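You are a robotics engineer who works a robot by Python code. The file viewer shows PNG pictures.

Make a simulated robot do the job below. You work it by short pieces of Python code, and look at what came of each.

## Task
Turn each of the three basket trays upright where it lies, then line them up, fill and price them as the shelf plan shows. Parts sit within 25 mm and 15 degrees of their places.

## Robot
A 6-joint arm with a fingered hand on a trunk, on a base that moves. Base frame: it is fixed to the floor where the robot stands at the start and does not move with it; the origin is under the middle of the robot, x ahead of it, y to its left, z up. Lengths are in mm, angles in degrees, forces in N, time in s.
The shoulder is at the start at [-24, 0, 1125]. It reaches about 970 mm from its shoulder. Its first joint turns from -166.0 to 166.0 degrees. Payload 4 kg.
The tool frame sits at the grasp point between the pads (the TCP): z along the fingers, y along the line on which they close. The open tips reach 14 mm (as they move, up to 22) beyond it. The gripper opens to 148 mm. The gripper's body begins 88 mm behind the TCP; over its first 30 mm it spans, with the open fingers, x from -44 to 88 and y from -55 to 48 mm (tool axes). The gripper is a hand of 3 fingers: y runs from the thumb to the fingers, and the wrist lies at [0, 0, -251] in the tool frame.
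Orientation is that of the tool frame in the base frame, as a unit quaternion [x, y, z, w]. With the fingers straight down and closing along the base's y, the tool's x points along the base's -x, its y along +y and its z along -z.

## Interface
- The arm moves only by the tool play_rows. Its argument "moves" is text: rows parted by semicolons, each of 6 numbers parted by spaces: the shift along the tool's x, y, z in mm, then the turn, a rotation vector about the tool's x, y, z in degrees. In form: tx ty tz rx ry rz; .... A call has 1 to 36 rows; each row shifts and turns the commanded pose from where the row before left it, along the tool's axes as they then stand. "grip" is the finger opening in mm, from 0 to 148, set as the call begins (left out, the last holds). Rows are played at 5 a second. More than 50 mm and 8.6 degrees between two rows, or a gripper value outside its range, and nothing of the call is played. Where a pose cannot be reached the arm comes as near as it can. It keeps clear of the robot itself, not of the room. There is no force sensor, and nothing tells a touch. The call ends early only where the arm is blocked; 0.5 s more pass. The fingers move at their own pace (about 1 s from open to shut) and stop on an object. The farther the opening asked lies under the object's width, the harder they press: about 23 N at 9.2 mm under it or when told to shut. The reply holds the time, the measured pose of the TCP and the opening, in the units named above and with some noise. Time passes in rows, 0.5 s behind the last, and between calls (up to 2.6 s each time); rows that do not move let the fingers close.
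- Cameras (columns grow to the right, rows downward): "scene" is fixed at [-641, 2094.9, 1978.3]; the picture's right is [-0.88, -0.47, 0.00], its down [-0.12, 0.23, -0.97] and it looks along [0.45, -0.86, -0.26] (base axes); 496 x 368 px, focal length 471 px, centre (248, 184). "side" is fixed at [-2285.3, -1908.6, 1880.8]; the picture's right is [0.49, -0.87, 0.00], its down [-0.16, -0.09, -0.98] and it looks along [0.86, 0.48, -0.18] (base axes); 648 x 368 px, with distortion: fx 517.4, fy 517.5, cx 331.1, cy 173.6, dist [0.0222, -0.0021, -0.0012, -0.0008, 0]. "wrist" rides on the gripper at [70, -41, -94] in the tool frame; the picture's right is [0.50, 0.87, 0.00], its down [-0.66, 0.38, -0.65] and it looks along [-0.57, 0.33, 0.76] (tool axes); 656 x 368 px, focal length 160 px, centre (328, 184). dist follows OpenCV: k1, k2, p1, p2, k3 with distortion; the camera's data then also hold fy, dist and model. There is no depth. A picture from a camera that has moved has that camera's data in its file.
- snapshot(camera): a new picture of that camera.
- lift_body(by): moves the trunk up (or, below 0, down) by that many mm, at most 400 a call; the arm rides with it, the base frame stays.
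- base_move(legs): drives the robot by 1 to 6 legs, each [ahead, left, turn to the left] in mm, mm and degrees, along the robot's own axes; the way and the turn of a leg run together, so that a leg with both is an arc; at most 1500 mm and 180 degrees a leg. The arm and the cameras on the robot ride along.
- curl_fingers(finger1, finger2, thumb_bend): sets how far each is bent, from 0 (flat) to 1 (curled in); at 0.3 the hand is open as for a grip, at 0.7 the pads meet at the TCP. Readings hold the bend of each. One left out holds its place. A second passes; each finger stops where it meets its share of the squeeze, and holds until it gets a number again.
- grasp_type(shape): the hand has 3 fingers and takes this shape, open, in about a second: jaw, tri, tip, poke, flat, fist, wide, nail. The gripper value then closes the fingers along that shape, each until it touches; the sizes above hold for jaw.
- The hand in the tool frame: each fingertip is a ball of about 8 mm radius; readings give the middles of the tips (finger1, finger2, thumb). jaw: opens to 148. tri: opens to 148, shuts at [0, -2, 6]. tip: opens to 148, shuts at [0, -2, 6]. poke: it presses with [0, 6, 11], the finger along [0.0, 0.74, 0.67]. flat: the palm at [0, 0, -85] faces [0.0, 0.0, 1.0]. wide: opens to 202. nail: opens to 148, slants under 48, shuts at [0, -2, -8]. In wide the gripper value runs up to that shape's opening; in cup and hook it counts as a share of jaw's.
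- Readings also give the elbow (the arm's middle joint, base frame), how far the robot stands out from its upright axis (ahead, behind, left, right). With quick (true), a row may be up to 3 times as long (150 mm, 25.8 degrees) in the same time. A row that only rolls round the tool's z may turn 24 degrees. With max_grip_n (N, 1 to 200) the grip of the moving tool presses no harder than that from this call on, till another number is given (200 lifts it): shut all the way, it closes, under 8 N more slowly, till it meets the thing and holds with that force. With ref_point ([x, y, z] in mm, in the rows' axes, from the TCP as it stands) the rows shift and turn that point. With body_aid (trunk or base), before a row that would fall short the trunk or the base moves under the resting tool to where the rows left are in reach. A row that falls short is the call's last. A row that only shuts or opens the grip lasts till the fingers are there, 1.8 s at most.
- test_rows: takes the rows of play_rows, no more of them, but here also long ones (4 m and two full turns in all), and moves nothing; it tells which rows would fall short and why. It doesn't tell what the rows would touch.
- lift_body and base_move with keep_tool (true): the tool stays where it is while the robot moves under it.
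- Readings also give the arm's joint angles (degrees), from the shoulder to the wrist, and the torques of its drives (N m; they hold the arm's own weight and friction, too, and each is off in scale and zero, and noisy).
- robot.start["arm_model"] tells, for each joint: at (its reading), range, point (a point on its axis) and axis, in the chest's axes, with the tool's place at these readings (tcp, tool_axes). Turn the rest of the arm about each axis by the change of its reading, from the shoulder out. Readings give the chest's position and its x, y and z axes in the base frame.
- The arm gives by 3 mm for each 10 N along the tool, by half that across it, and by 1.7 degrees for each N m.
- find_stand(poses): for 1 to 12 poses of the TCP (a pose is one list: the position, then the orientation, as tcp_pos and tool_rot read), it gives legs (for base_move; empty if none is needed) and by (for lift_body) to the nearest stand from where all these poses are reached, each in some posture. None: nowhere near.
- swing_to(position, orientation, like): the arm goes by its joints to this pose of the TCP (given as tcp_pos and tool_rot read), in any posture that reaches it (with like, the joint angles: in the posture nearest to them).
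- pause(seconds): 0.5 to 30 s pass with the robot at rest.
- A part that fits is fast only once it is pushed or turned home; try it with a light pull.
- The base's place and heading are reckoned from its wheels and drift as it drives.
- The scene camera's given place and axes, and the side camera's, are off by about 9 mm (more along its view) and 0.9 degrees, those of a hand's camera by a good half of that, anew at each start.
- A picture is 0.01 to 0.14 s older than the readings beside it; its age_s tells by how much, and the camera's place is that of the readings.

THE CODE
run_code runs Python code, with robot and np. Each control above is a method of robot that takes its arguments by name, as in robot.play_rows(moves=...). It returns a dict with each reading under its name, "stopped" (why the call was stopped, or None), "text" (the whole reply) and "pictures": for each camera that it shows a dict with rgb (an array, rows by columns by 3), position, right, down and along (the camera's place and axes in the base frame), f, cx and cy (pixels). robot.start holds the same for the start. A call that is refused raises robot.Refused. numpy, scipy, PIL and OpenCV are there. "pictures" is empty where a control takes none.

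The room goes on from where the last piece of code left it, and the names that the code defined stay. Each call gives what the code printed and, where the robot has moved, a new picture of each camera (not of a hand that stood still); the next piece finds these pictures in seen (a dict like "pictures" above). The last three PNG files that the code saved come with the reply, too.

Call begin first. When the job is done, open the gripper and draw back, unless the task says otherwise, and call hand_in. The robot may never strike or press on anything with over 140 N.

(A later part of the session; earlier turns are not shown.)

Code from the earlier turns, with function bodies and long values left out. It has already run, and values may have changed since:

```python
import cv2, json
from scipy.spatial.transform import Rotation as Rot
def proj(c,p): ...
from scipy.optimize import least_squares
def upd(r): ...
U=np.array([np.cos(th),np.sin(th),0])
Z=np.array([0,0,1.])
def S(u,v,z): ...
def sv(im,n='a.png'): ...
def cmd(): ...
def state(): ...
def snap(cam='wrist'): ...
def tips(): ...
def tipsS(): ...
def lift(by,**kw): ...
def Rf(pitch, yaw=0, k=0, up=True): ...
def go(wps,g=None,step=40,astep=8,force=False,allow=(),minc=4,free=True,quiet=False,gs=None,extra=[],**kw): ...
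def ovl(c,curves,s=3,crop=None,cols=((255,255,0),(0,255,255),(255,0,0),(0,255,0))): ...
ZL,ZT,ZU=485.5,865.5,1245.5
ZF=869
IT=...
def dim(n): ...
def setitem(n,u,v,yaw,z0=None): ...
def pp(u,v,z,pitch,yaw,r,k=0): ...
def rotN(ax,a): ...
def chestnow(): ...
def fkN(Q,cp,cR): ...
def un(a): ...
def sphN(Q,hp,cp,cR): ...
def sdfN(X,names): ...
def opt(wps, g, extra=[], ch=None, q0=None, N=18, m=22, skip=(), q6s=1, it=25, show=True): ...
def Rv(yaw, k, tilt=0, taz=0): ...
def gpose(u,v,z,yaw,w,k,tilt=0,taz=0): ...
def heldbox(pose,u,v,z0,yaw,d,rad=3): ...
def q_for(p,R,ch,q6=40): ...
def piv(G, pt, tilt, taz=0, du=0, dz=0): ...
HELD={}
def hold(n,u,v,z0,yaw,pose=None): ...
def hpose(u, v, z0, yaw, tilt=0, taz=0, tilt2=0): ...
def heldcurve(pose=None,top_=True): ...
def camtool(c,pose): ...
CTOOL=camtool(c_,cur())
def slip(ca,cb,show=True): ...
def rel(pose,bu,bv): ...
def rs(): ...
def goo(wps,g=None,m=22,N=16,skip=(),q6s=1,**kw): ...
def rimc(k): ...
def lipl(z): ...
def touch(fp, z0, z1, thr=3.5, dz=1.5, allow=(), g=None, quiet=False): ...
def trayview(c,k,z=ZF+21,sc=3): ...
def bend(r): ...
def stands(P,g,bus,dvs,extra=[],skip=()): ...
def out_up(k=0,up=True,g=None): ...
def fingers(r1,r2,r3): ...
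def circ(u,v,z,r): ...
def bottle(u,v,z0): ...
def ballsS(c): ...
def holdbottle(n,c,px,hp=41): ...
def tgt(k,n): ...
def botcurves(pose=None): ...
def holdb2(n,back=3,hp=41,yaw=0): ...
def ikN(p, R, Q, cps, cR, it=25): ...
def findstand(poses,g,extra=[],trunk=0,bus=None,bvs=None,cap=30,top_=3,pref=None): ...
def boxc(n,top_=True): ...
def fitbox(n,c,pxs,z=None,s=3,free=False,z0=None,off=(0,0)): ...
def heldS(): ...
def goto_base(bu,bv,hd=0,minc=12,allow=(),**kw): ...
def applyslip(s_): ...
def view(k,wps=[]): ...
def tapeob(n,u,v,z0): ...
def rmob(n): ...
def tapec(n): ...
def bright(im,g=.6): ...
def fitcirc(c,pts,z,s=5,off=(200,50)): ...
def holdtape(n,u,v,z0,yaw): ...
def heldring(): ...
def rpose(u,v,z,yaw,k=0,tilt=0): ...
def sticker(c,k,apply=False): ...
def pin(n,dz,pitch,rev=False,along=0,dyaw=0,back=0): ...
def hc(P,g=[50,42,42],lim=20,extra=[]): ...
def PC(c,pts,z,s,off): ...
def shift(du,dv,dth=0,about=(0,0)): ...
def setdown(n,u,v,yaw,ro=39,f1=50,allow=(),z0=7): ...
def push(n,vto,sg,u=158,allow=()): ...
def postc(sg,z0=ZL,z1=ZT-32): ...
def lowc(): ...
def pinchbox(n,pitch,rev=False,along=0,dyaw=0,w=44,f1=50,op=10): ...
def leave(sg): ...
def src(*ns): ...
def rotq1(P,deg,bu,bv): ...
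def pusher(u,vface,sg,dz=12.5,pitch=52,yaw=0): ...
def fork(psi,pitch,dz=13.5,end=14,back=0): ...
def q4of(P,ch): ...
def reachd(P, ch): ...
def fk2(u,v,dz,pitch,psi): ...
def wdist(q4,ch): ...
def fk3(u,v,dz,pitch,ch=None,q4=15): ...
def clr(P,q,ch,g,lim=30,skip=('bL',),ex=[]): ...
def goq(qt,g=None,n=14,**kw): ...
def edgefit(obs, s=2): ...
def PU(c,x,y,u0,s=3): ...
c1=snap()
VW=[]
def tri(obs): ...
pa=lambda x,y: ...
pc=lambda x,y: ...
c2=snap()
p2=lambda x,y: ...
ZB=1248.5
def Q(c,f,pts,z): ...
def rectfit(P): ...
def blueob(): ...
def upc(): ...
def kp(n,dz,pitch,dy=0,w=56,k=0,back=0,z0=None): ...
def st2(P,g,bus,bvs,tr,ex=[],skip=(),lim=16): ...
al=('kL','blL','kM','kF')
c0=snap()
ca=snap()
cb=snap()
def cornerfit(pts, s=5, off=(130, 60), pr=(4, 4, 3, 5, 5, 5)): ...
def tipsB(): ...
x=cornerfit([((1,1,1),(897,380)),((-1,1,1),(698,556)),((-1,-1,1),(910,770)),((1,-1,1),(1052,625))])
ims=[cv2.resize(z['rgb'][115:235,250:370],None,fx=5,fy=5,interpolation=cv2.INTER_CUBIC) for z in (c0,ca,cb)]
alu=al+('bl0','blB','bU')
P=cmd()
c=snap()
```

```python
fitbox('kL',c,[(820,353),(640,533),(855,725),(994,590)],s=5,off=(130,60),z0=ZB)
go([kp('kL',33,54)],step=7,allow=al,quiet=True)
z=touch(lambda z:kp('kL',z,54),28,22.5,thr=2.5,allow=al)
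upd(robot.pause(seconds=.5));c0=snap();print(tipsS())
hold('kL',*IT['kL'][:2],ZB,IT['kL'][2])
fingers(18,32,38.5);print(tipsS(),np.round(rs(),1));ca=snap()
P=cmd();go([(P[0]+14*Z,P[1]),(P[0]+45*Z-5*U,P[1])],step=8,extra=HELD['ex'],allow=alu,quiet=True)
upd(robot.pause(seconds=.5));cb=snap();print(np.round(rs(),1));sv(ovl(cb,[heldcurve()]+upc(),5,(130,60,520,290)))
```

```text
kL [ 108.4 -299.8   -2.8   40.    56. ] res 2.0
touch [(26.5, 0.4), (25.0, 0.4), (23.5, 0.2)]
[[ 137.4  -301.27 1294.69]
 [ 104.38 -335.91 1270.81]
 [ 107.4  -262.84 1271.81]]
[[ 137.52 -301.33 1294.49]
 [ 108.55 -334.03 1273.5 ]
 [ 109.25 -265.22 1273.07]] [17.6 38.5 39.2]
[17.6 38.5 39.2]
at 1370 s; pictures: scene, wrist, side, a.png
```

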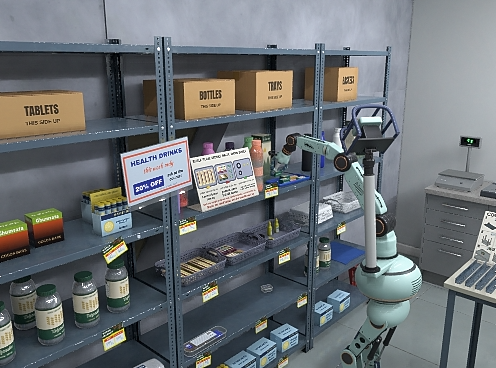

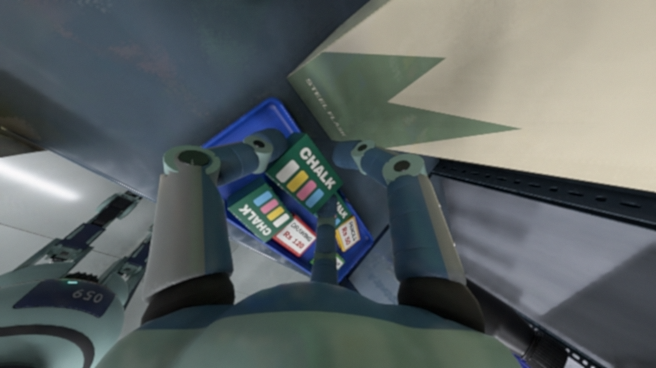

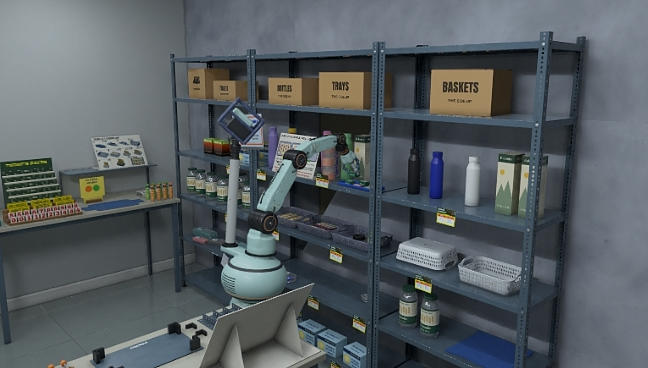

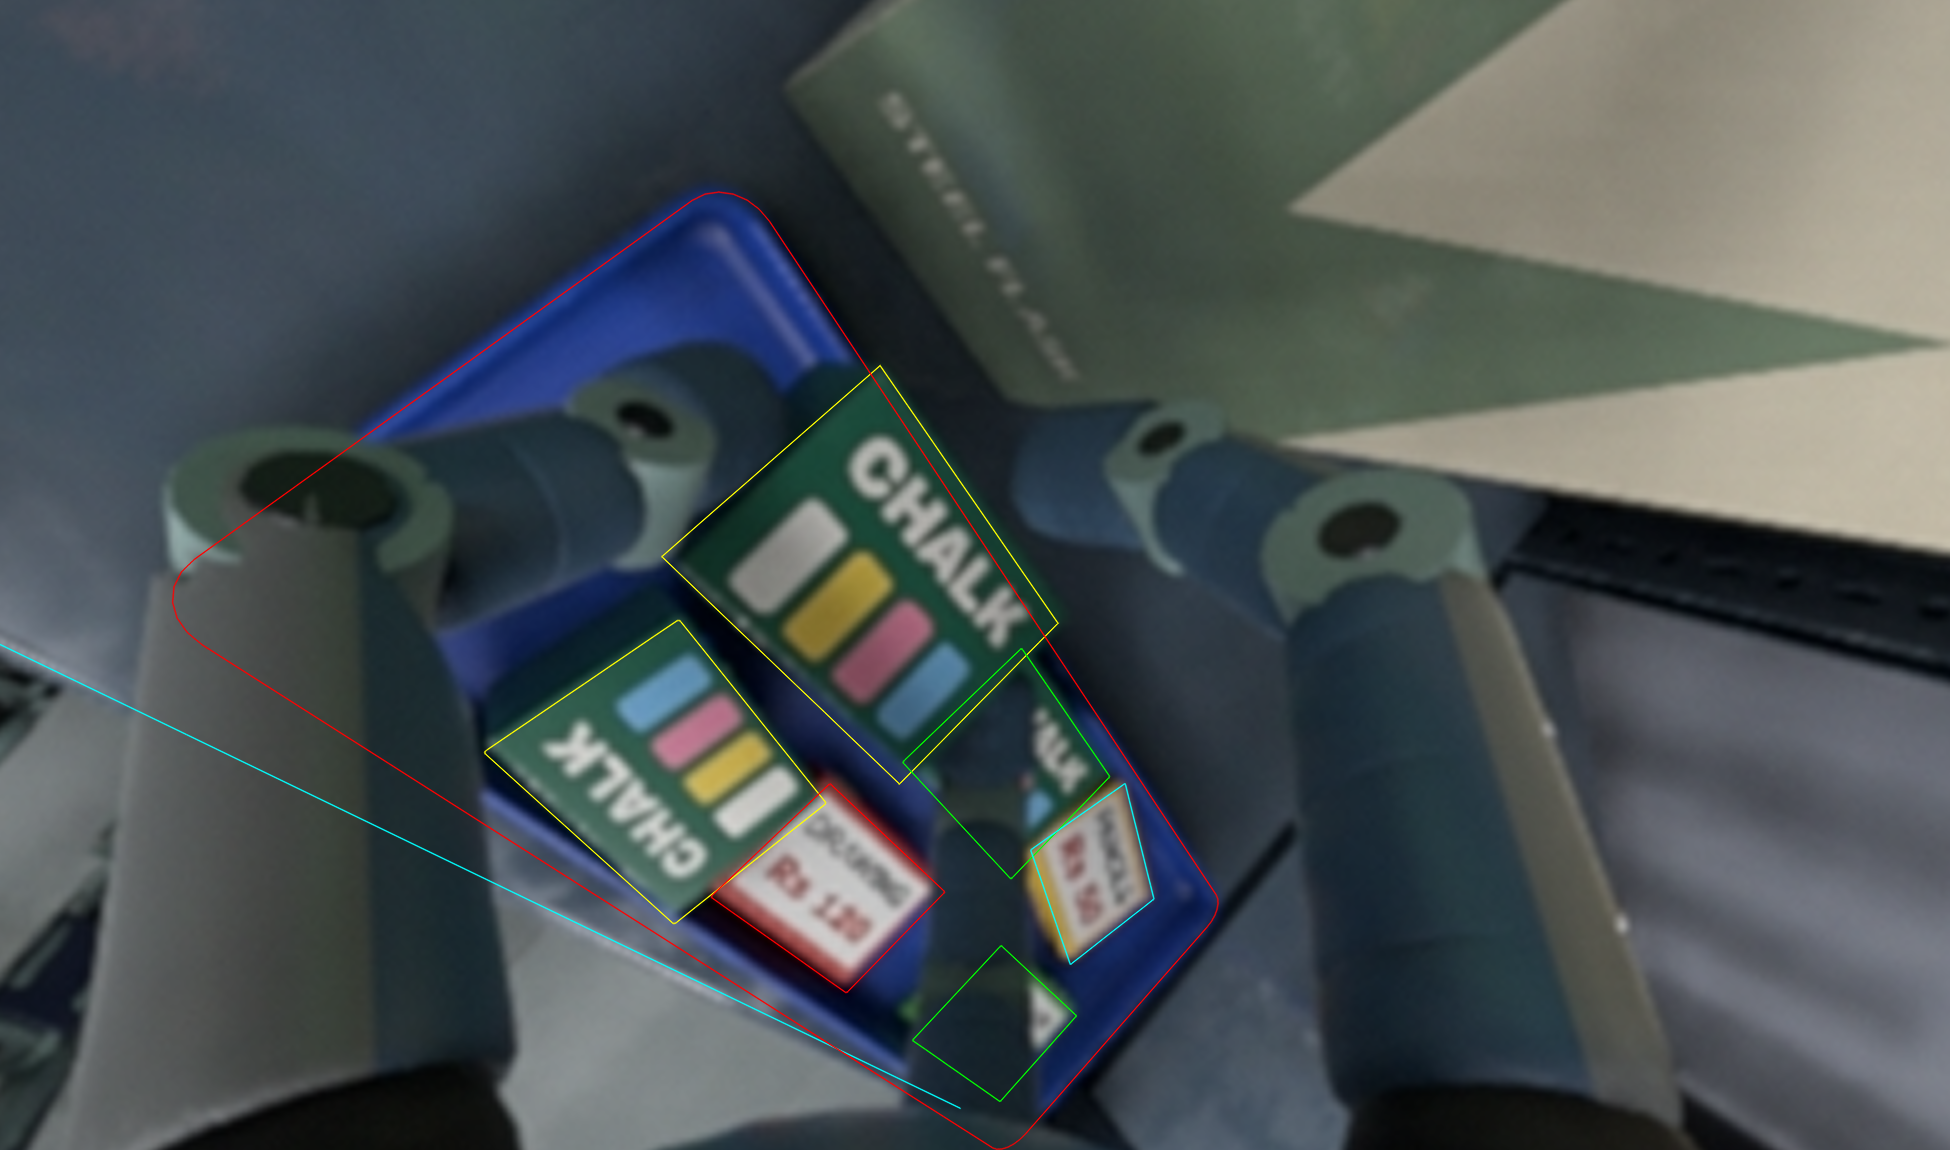

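```python
goo([hpose(20,-320,ZB+55,-2),hpose(-75,-335,ZB+48,0)],N=10,m=20,step=30)
goto_base(-585,-85)
r=lift(-300);print(r['stopped']);state();print(heldS())
upd(robot.pause(seconds=.5));c=snap()
sv(ovl(c,[heldcurve(),rimc(2),rimc(3),lipl(ZT),boxc('pastel'),boxc('pens')],3))
```

```text
opt {'kF': '14 held@0.0'} q [-2. -6. 52. -3. 50. 54.] [ 4. 25. 95.  4. 61. 65.]
base [-588.93  -86.2    -0.38]
None
t 1379.8 tcpS [ -70.66 -107.12 1039.5 ] z [0.58, 0.0, -0.81] y [0.41, -0.87, 0.29] gap 34.4 q [  4.2 -14.3  93.9   4.6  50.7  53.7] trunk 0.0
[ -82.26 -107.57  998.99   -0.09]
at 1380 s; pictures: scene, wrist, side, a.png
```

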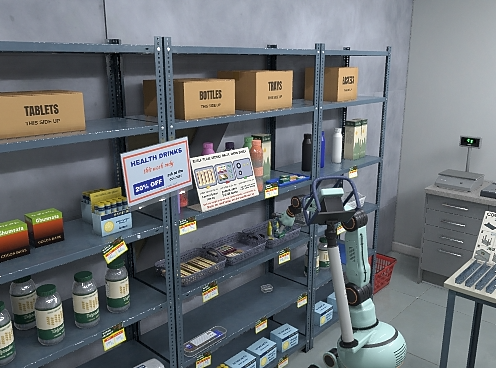

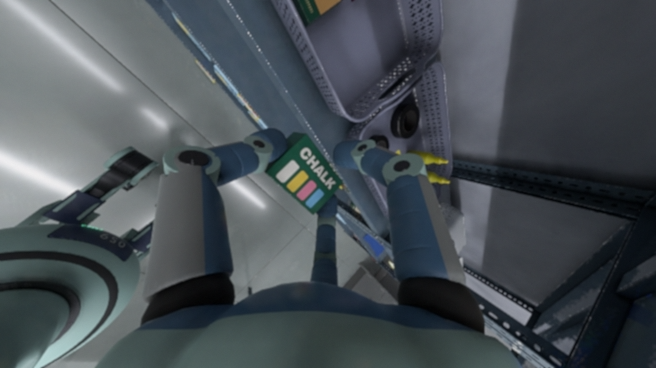

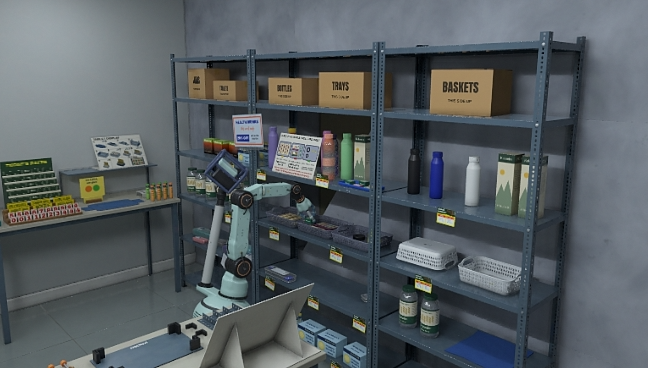

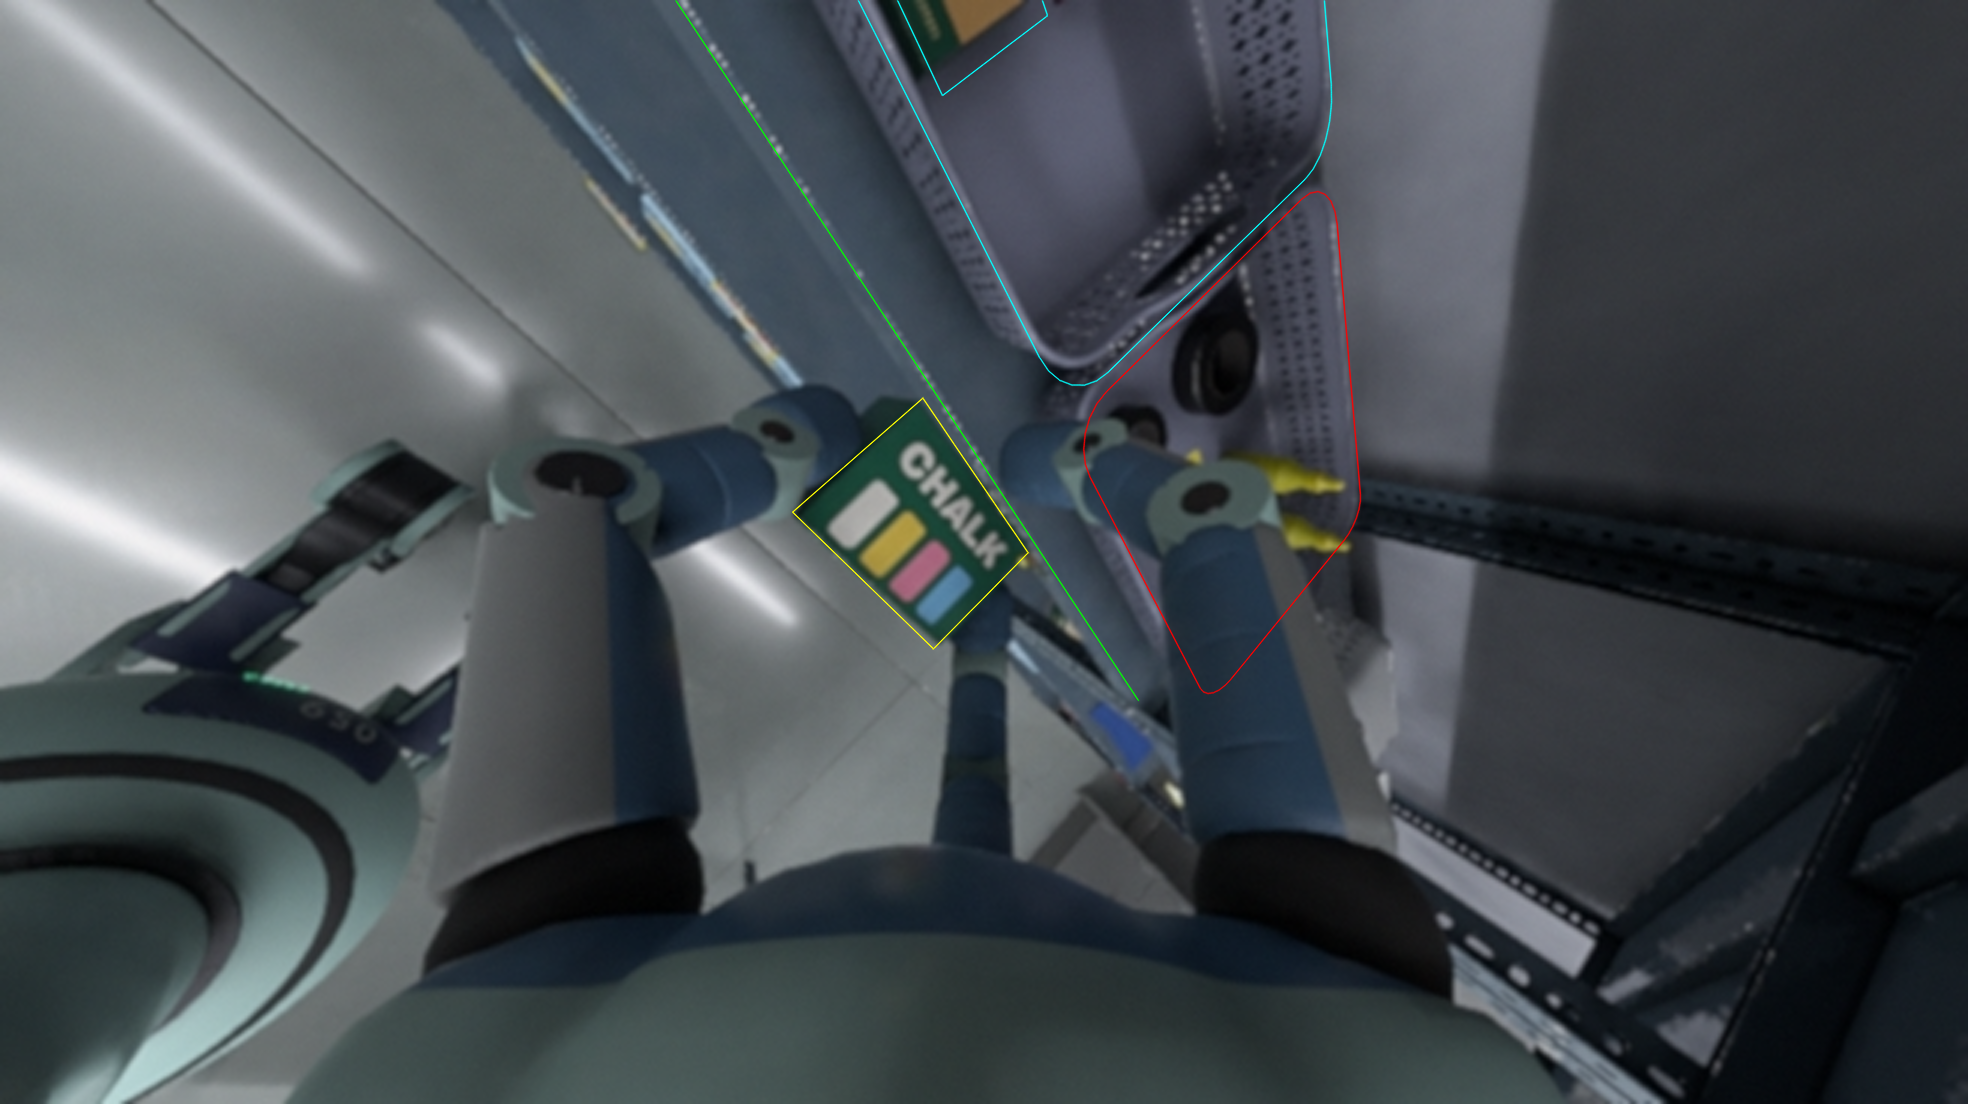

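```python
a=PC(c,[(920,76),(1020,0)],ZF+21.5,3,(0,0));m=PC(c,[(942,95),(1047,15)],ZF+21.5,3,(0,0));print(a,m)
shift(1,(a-m)[:,1].mean())
P=cmd();go([hpose(-82,heldS()[1],952,0)],extra=HELD['ex'],quiet=True)
goto_base(-505,-88)
goo([hpose(90,-85,948,0),hpose(190,-85,ZF+45,0)],N=10,m=16,step=25)
upd(robot.pause(seconds=.5));c=snap();state()
for v in (-84,-87,-90):
  for u in (222,226): print(u,v,hc(hpose(u,v,ZF+1.5,0),[18,44,44],12))
sv(ovl(c,[heldcurve(),rimc(2),rimc(3),boxc('pastel'),boxc('pens')],3))
```

```text
[[ 67.52 -14.74]
 [133.35 -13.22]] [[ 73.72 -24.53]
 [145.67 -23.36]]
base [-501.89  -82.76   -0.88]
opt {'bU': '8 fore@9.0', 't2F2': '15 held@2.5', 't2Rh': '15 f2.1@8.5'} q [ -0. -14.  66.   0.  41.  52.] [  5.  16. 102.   6.  48.  59.]
t 1385.6 tcpS [201.43 -84.39 953.7 ] z [0.59, 0.0, -0.81] y [0.41, -0.86, 0.3] gap 34.4 q [-0.7 16.1 66.2  0.  47.4 59.7] trunk -1.0
222 -84 {'t2R0': (8, 'f2.2'), 't2R1': (6, 'f2.1'), 't2R2': (8, 'f2.1'), 't2Rh': (12, 'f2.1'), 'pastel': (2, 'f3.2')}
226 -84 {'t2R0': (8, 'f2.2'), 't2R1': (6, 'f2.1'), 't2B2': (9, 'f1.2'), 't2R2': (8, 'f2.1'), 't2Rh': (11, 'f2.1'), 'pastel': (2, 'f3.2')}
222 -87 {'t2R0': (5, 'f2.2'), 't2R1': (3, 'f2.1'), 't2R2': (5, 'f2.1'), 't2Rh': (9, 'f2.1'), 'pastel': (5, 'f3.2')}
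226 -87 {'t2R0': (5, 'f2.2'), 't2R1': (3, 'f2.1'), 't2B2': (9, 'f1.2'), 't2R2': (5, 'f2.1'), 't2Rh': (9, 'f2.1'), 'pastel': (5, 'f3.2')}
222 -90 {'t2R0': (3, 'f2.2'), 't2R1': (0, 'f2.1'), 't2R2': (2, 'f2.1'), 't2Rh': (6, 'f2.1'), 'pastel': (7, 'f3.2')}
226 -90 {'t2R0': (3, 'f2.2'), 't2R1': (0, 'f2.1'), 't2B2': (9, 'f1.2'), 't2R2': (2, 'f2.1'), 't2Rh': (6, 'f2.1'), 'pastel': (7, 'f3.2')}
at 1386 s; pictures: scene, wrist, side, a.png
```

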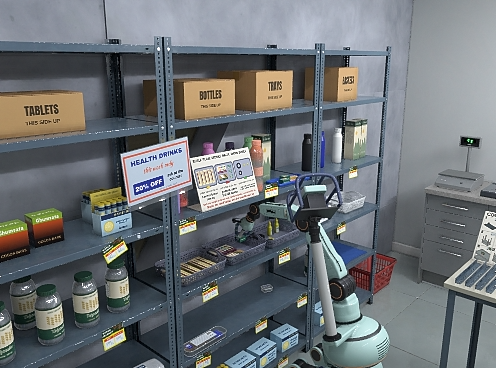

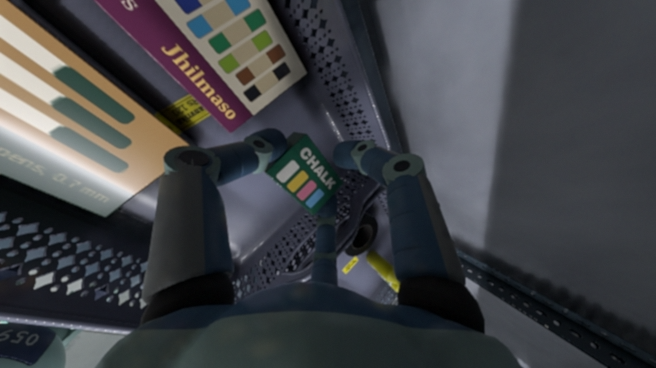

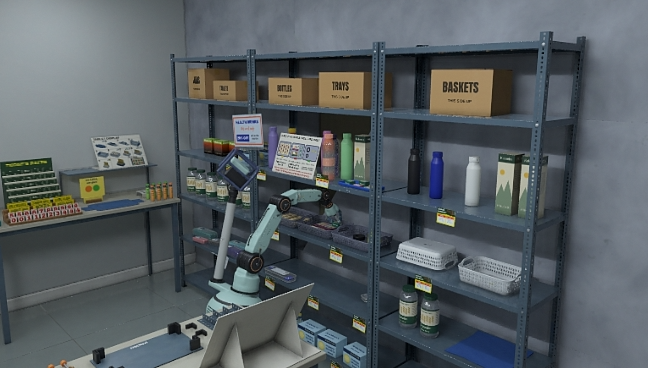

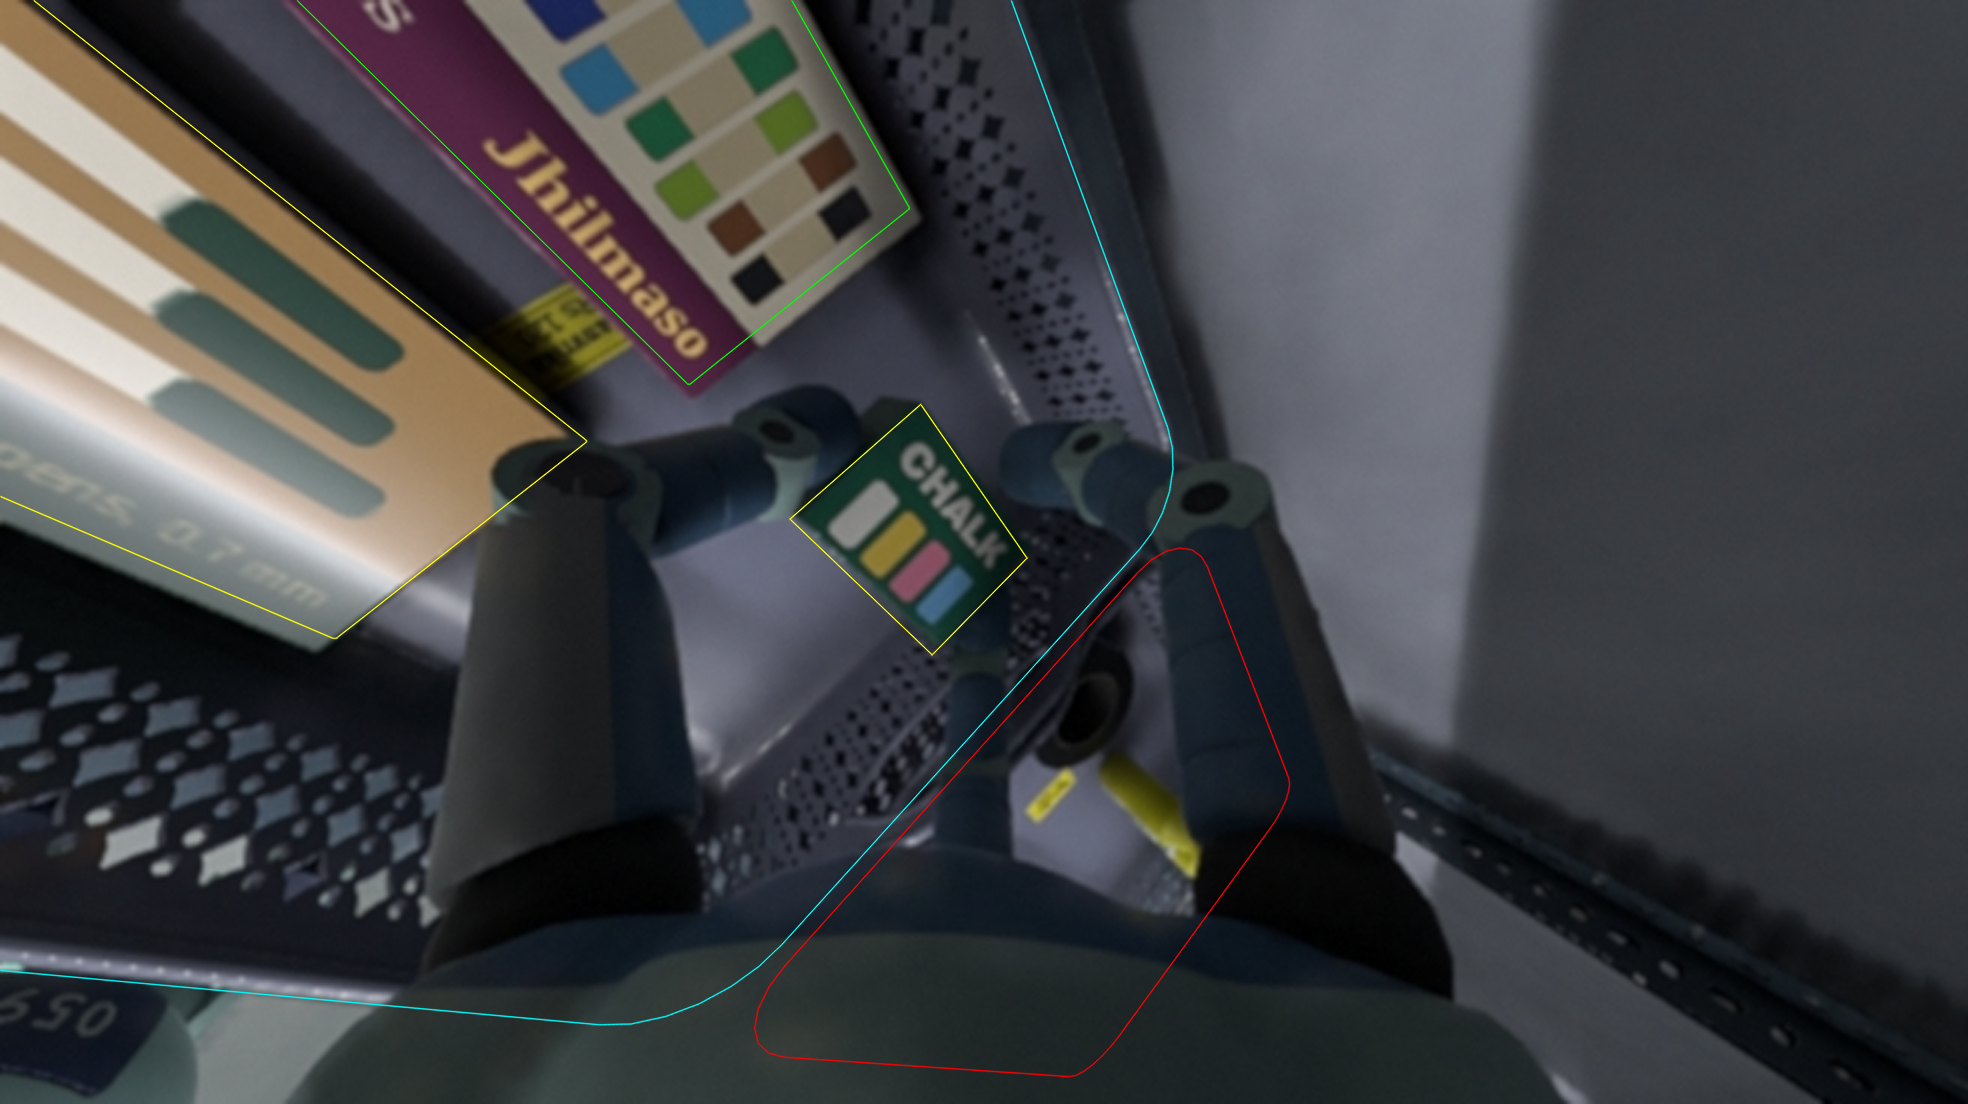

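```python
shift(0,-1.5)
alt=('t2R0','t2R1','t2R2','pastel','pens','t2Rh')
go([hpose(226,-87,ZF+32,0)],extra=HELD['ex'],step=15,allow=alt)
setdown('kL',228,-87,0,ro=43.5,f1=18,allow=alt)
upd(robot.pause(seconds=.5));c=snap();state()
sv(ovl(c,[boxc('kL'),rimc(2),rimc(3),boxc('pastel'),boxc('pens')],3))
```

```text
chk n=3 err 0.0 dq 4 q4 56..66 q5 0..1 q6 47..50 q7 59..60 {'bU': '12 fore@0', 't2R1': '18 f2.2@2', 't2R2': '13 f2.1@2', 't2Rh': '9 f2.1@2'}
chk n=2 err 0.0 dq 2 q4 56..58 q5 0..1 q6 48..51 q7 59..59 {'bT': '18 held@1', 't2R0': '18 f2.2@1', 't2B1': '18 tip1@1', 't2R1': '10 f2.1@1', 't2B2': '12 f1.2@1', 't2R2': '8 f2.1@1', 't2Rh': '9 f2.1@1', 'pastel': '18 f3.2@1'}
touch [(874.5, 0.6), (873.0, -0.3), (871.5, 0.3), (870.0, -0.3), (868.5, 0.3), (867.0, 0.5), (865.5, 0.1), (864.0, 0.4)]
t 1395.8 tcpS [238.94 -85.59 932.  ] z [0.59, 0.0, -0.81] y [0.41, -0.86, 0.3] gap 39.0 q [-0.3 23.4 57.4  0.5 48.9 59.1] trunk -1.0
at 1396 s; pictures: scene, wrist, side, a.png
```

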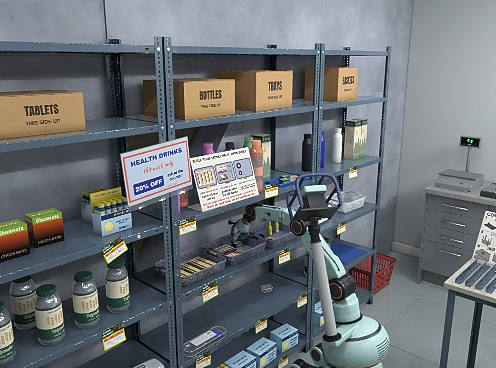

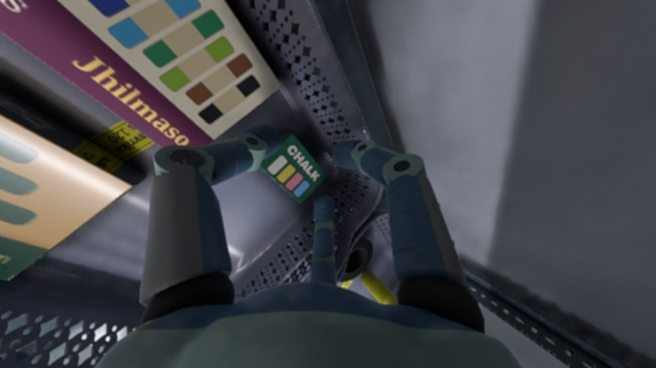

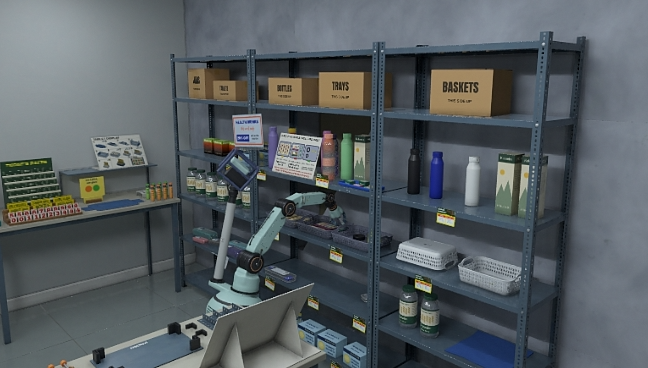

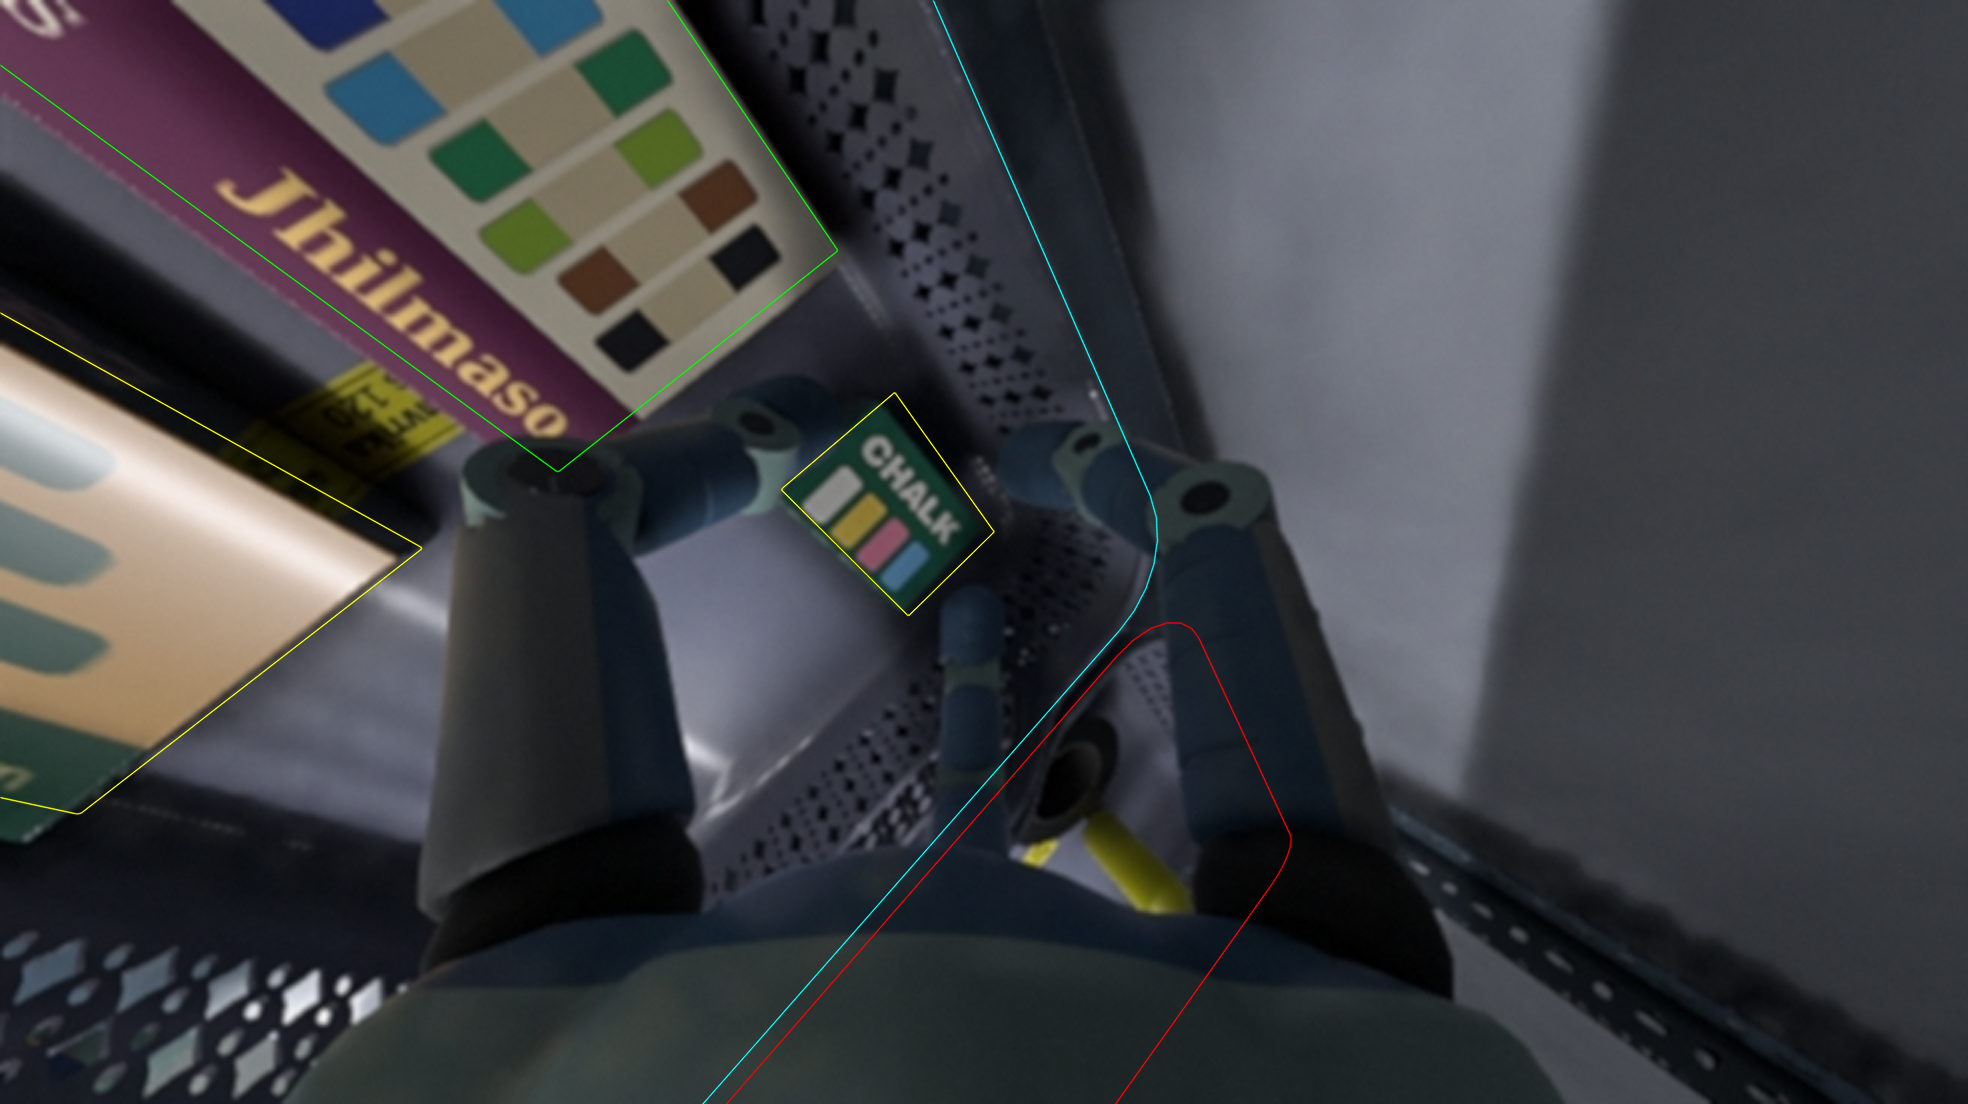

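```python
cK=c
goo([(S(150,-85,985),Rf(50,0,0,True)),(S(30,-60,1000),Rf(48,0,0,True))],N=10,m=16,step=25)
upd(robot.pause(seconds=.5));c=snap();state()
sv(ovl(c,[boxc('kL'),boxc('kL',False),rimc(2),boxc('pastel'),boxc('pens')],8,(300,0,540,130)))
sv(bright(ovl(cK,[boxc('kL'),boxc('kL',False)],10,(240,115,350,215))) if 0 else np.clip(ovl(cK,[boxc('kL')],10,(240,115,350,215))*1.8,0,255).astype(np.uint8),'b.png')
```

```text
opt {'bU': '15 fore@2.5', 't2R1': '9 f2.2@0.0', 't2R2': '8 f2.1@0.0', 't2Rh': '7 f2.1@0.0', 'kL': '6 tip2@0.0'} q [ -5. -15.  57.  -6.  35.  59.] [ -0.  24. 104.   1.  49.  68.]
t 1399.5 tcpS [ 28.49 -60.97 999.8 ] z [0.67, 0.0, -0.74] y [0.37, -0.87, 0.33] gap 39.0 q [ -5.2 -15.1 104.2  -6.6  35.1  68.1] trunk -1.0
at 1399 s; pictures: scene, wrist, side, a.png, b.png
```

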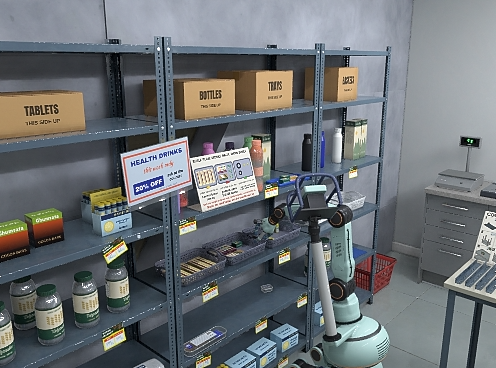

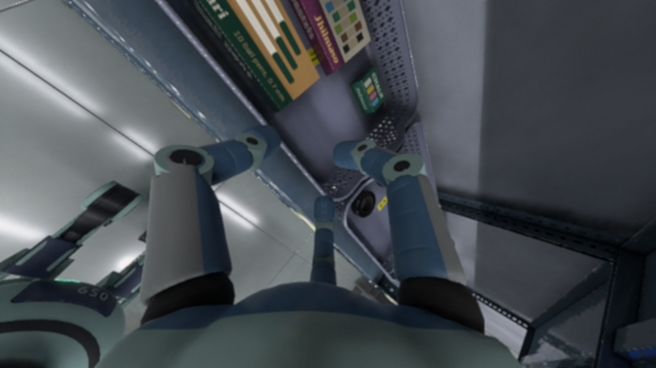

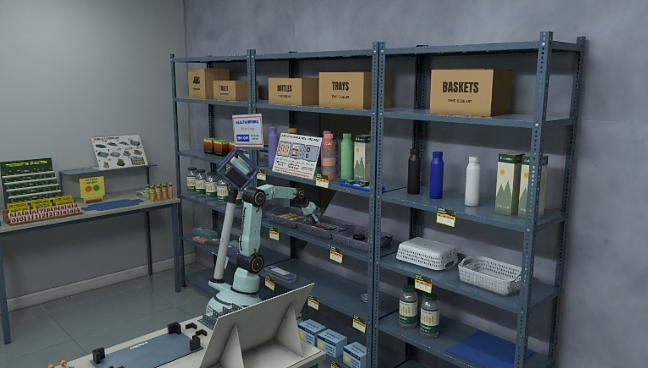

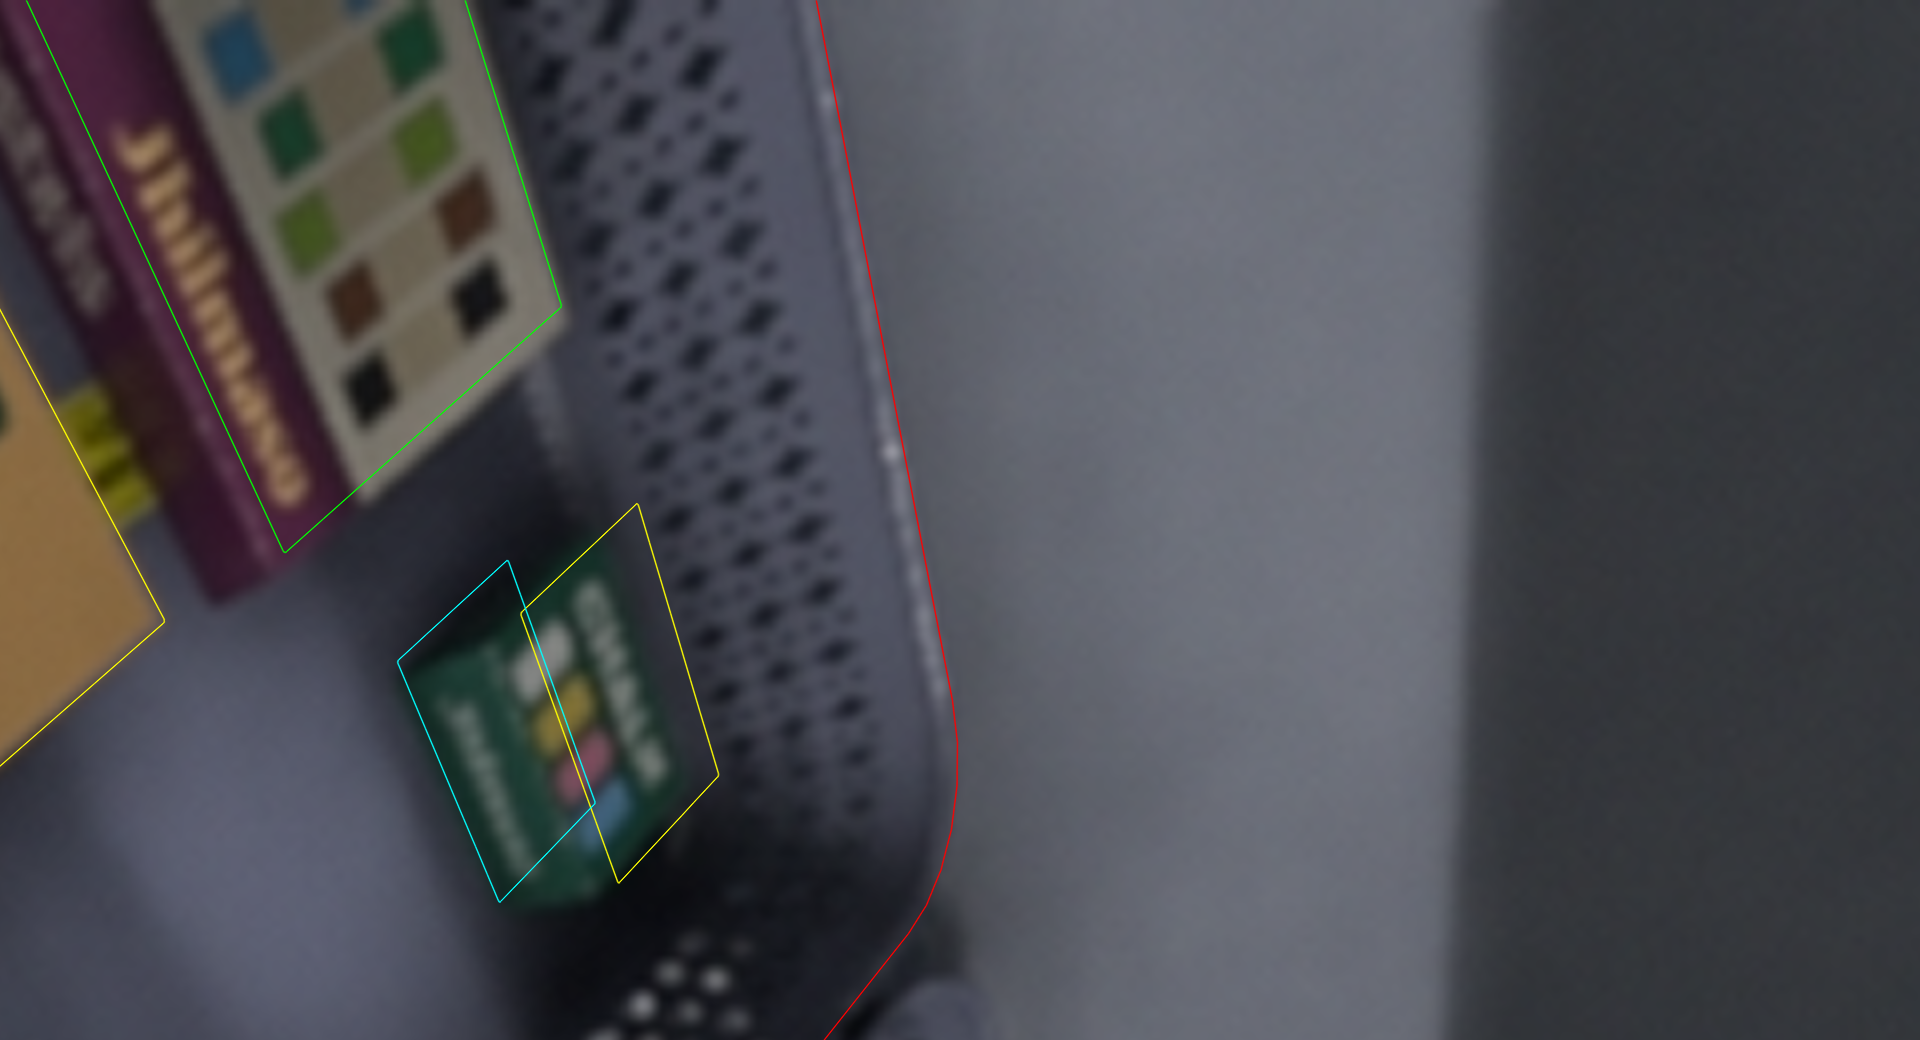

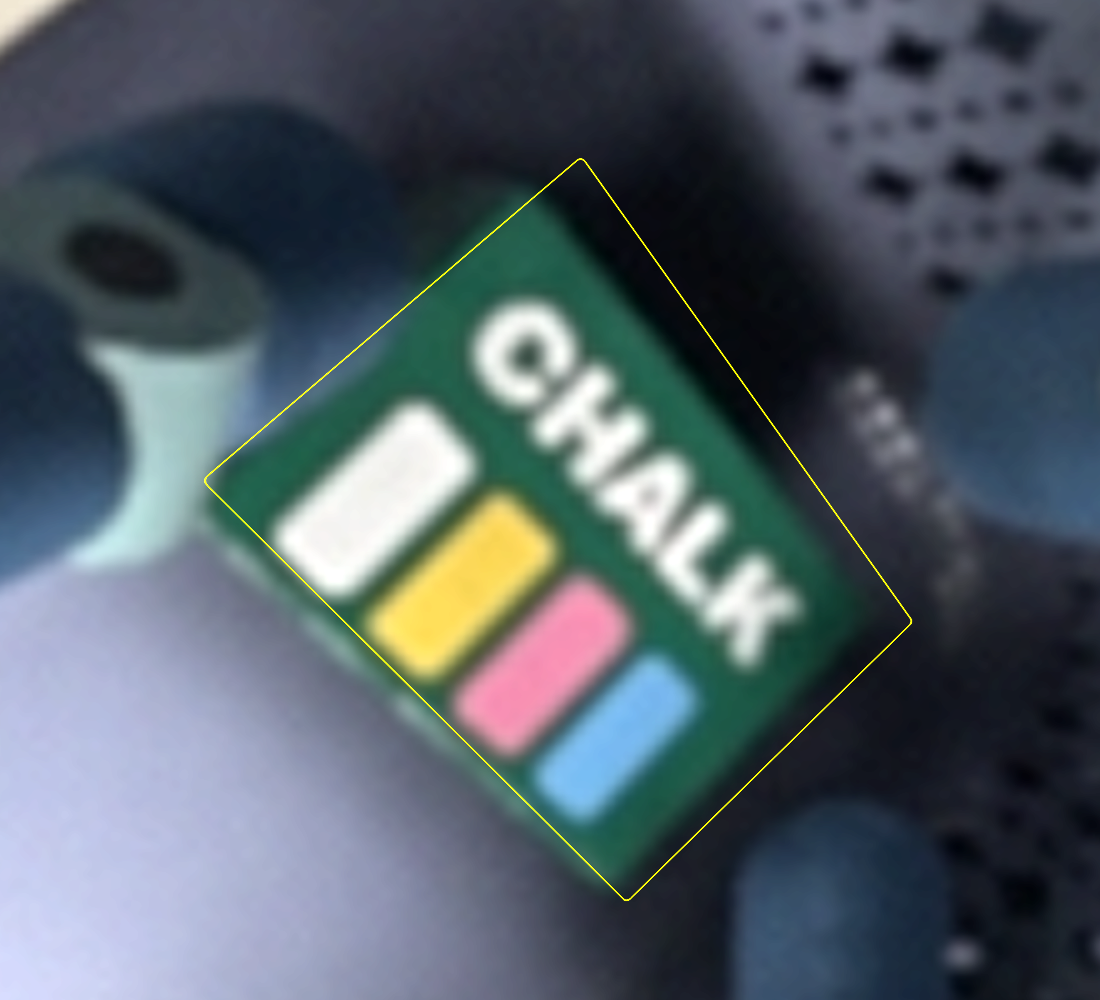

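```python
f8=lambda x,y:(300+x/8,y/8);f10=lambda x,y:(240+x/10,115+y/10)
for a,b in (((585,768),(545,665)),((540,660),(373,500)),((490,648),(197,510)),((590,893),(605,885))): print(tri([(c,f8(*a)),(cK,f10(*b))]))
print('flask',tri([(VW[0],pa(1000,78)),(VW[1],pa(520,82)),(c1,pc(548,40))]),tri([(VW[0],pa(548,98)),(VW[1],pa(62,140)),(c1,pc(158,54))]))
q8=lambda x,y:(180+x/8,40+y/8)
print('yellow upper',tri([(VW[1],pa(1104,425)),(c1,pc(1030,355)),(c2,q8(1127,722))]),'lower',tri([(VW[1],pa(1106,462)),(c1,pc(1028,390)),(c2,q8(1122,650))]))
print('yellow upper',tri([(VW[1],pa(1440,512)),(c1,pc(1308,440)),(c2,q8(648,640))]),'lower',tri([(VW[1],pa(1420,547)),(c1,pc(1283,475)),(c2,q8(660,575))]))
print('wall bottom',[PU(c2,x,y,u_).round(1) for x,y,u_ in((500,102,5),(1000,135,14),(1750,192,25))])
```

```text
(array([218.1, -94. , 897.6]), [0.0, 0.1])
(array([216.9, -71.1, 897.3]), [0.2, 0.4])
(array([205.9, -62.4, 896.9]), [0.1, 0.1])
(array([ 207.6, -116.2,  897.2]), [0.2, 0.3])
flask (array([ 168.8, -339. , 1252.2]), [0.3, 0.0, 0.2]) (array([ 165.4, -254.9, 1251.8]), [0.1, 0.1, 0.1])
yellow upper (array([  88.7, -438.4, 1265.1]), [0.6, 0.2, 0.6]) lower (array([  85.3, -439.1, 1257.4]), [0.2, 0.4, 0.8])
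yellow upper (array([  69.6, -492.3, 1265.6]), [0.5, 0.4, 0.6]) lower (array([  65.3, -489.7, 1260.2]), [0.4, 0.1, 0.7])
wall bottom [array([   5. , -515.8, 1256.6]), array([  14. , -427.2, 1252.9]), array([  25. , -263. , 1255.5])]
at 1399 s; pictures: none, as the robot has not moved
```

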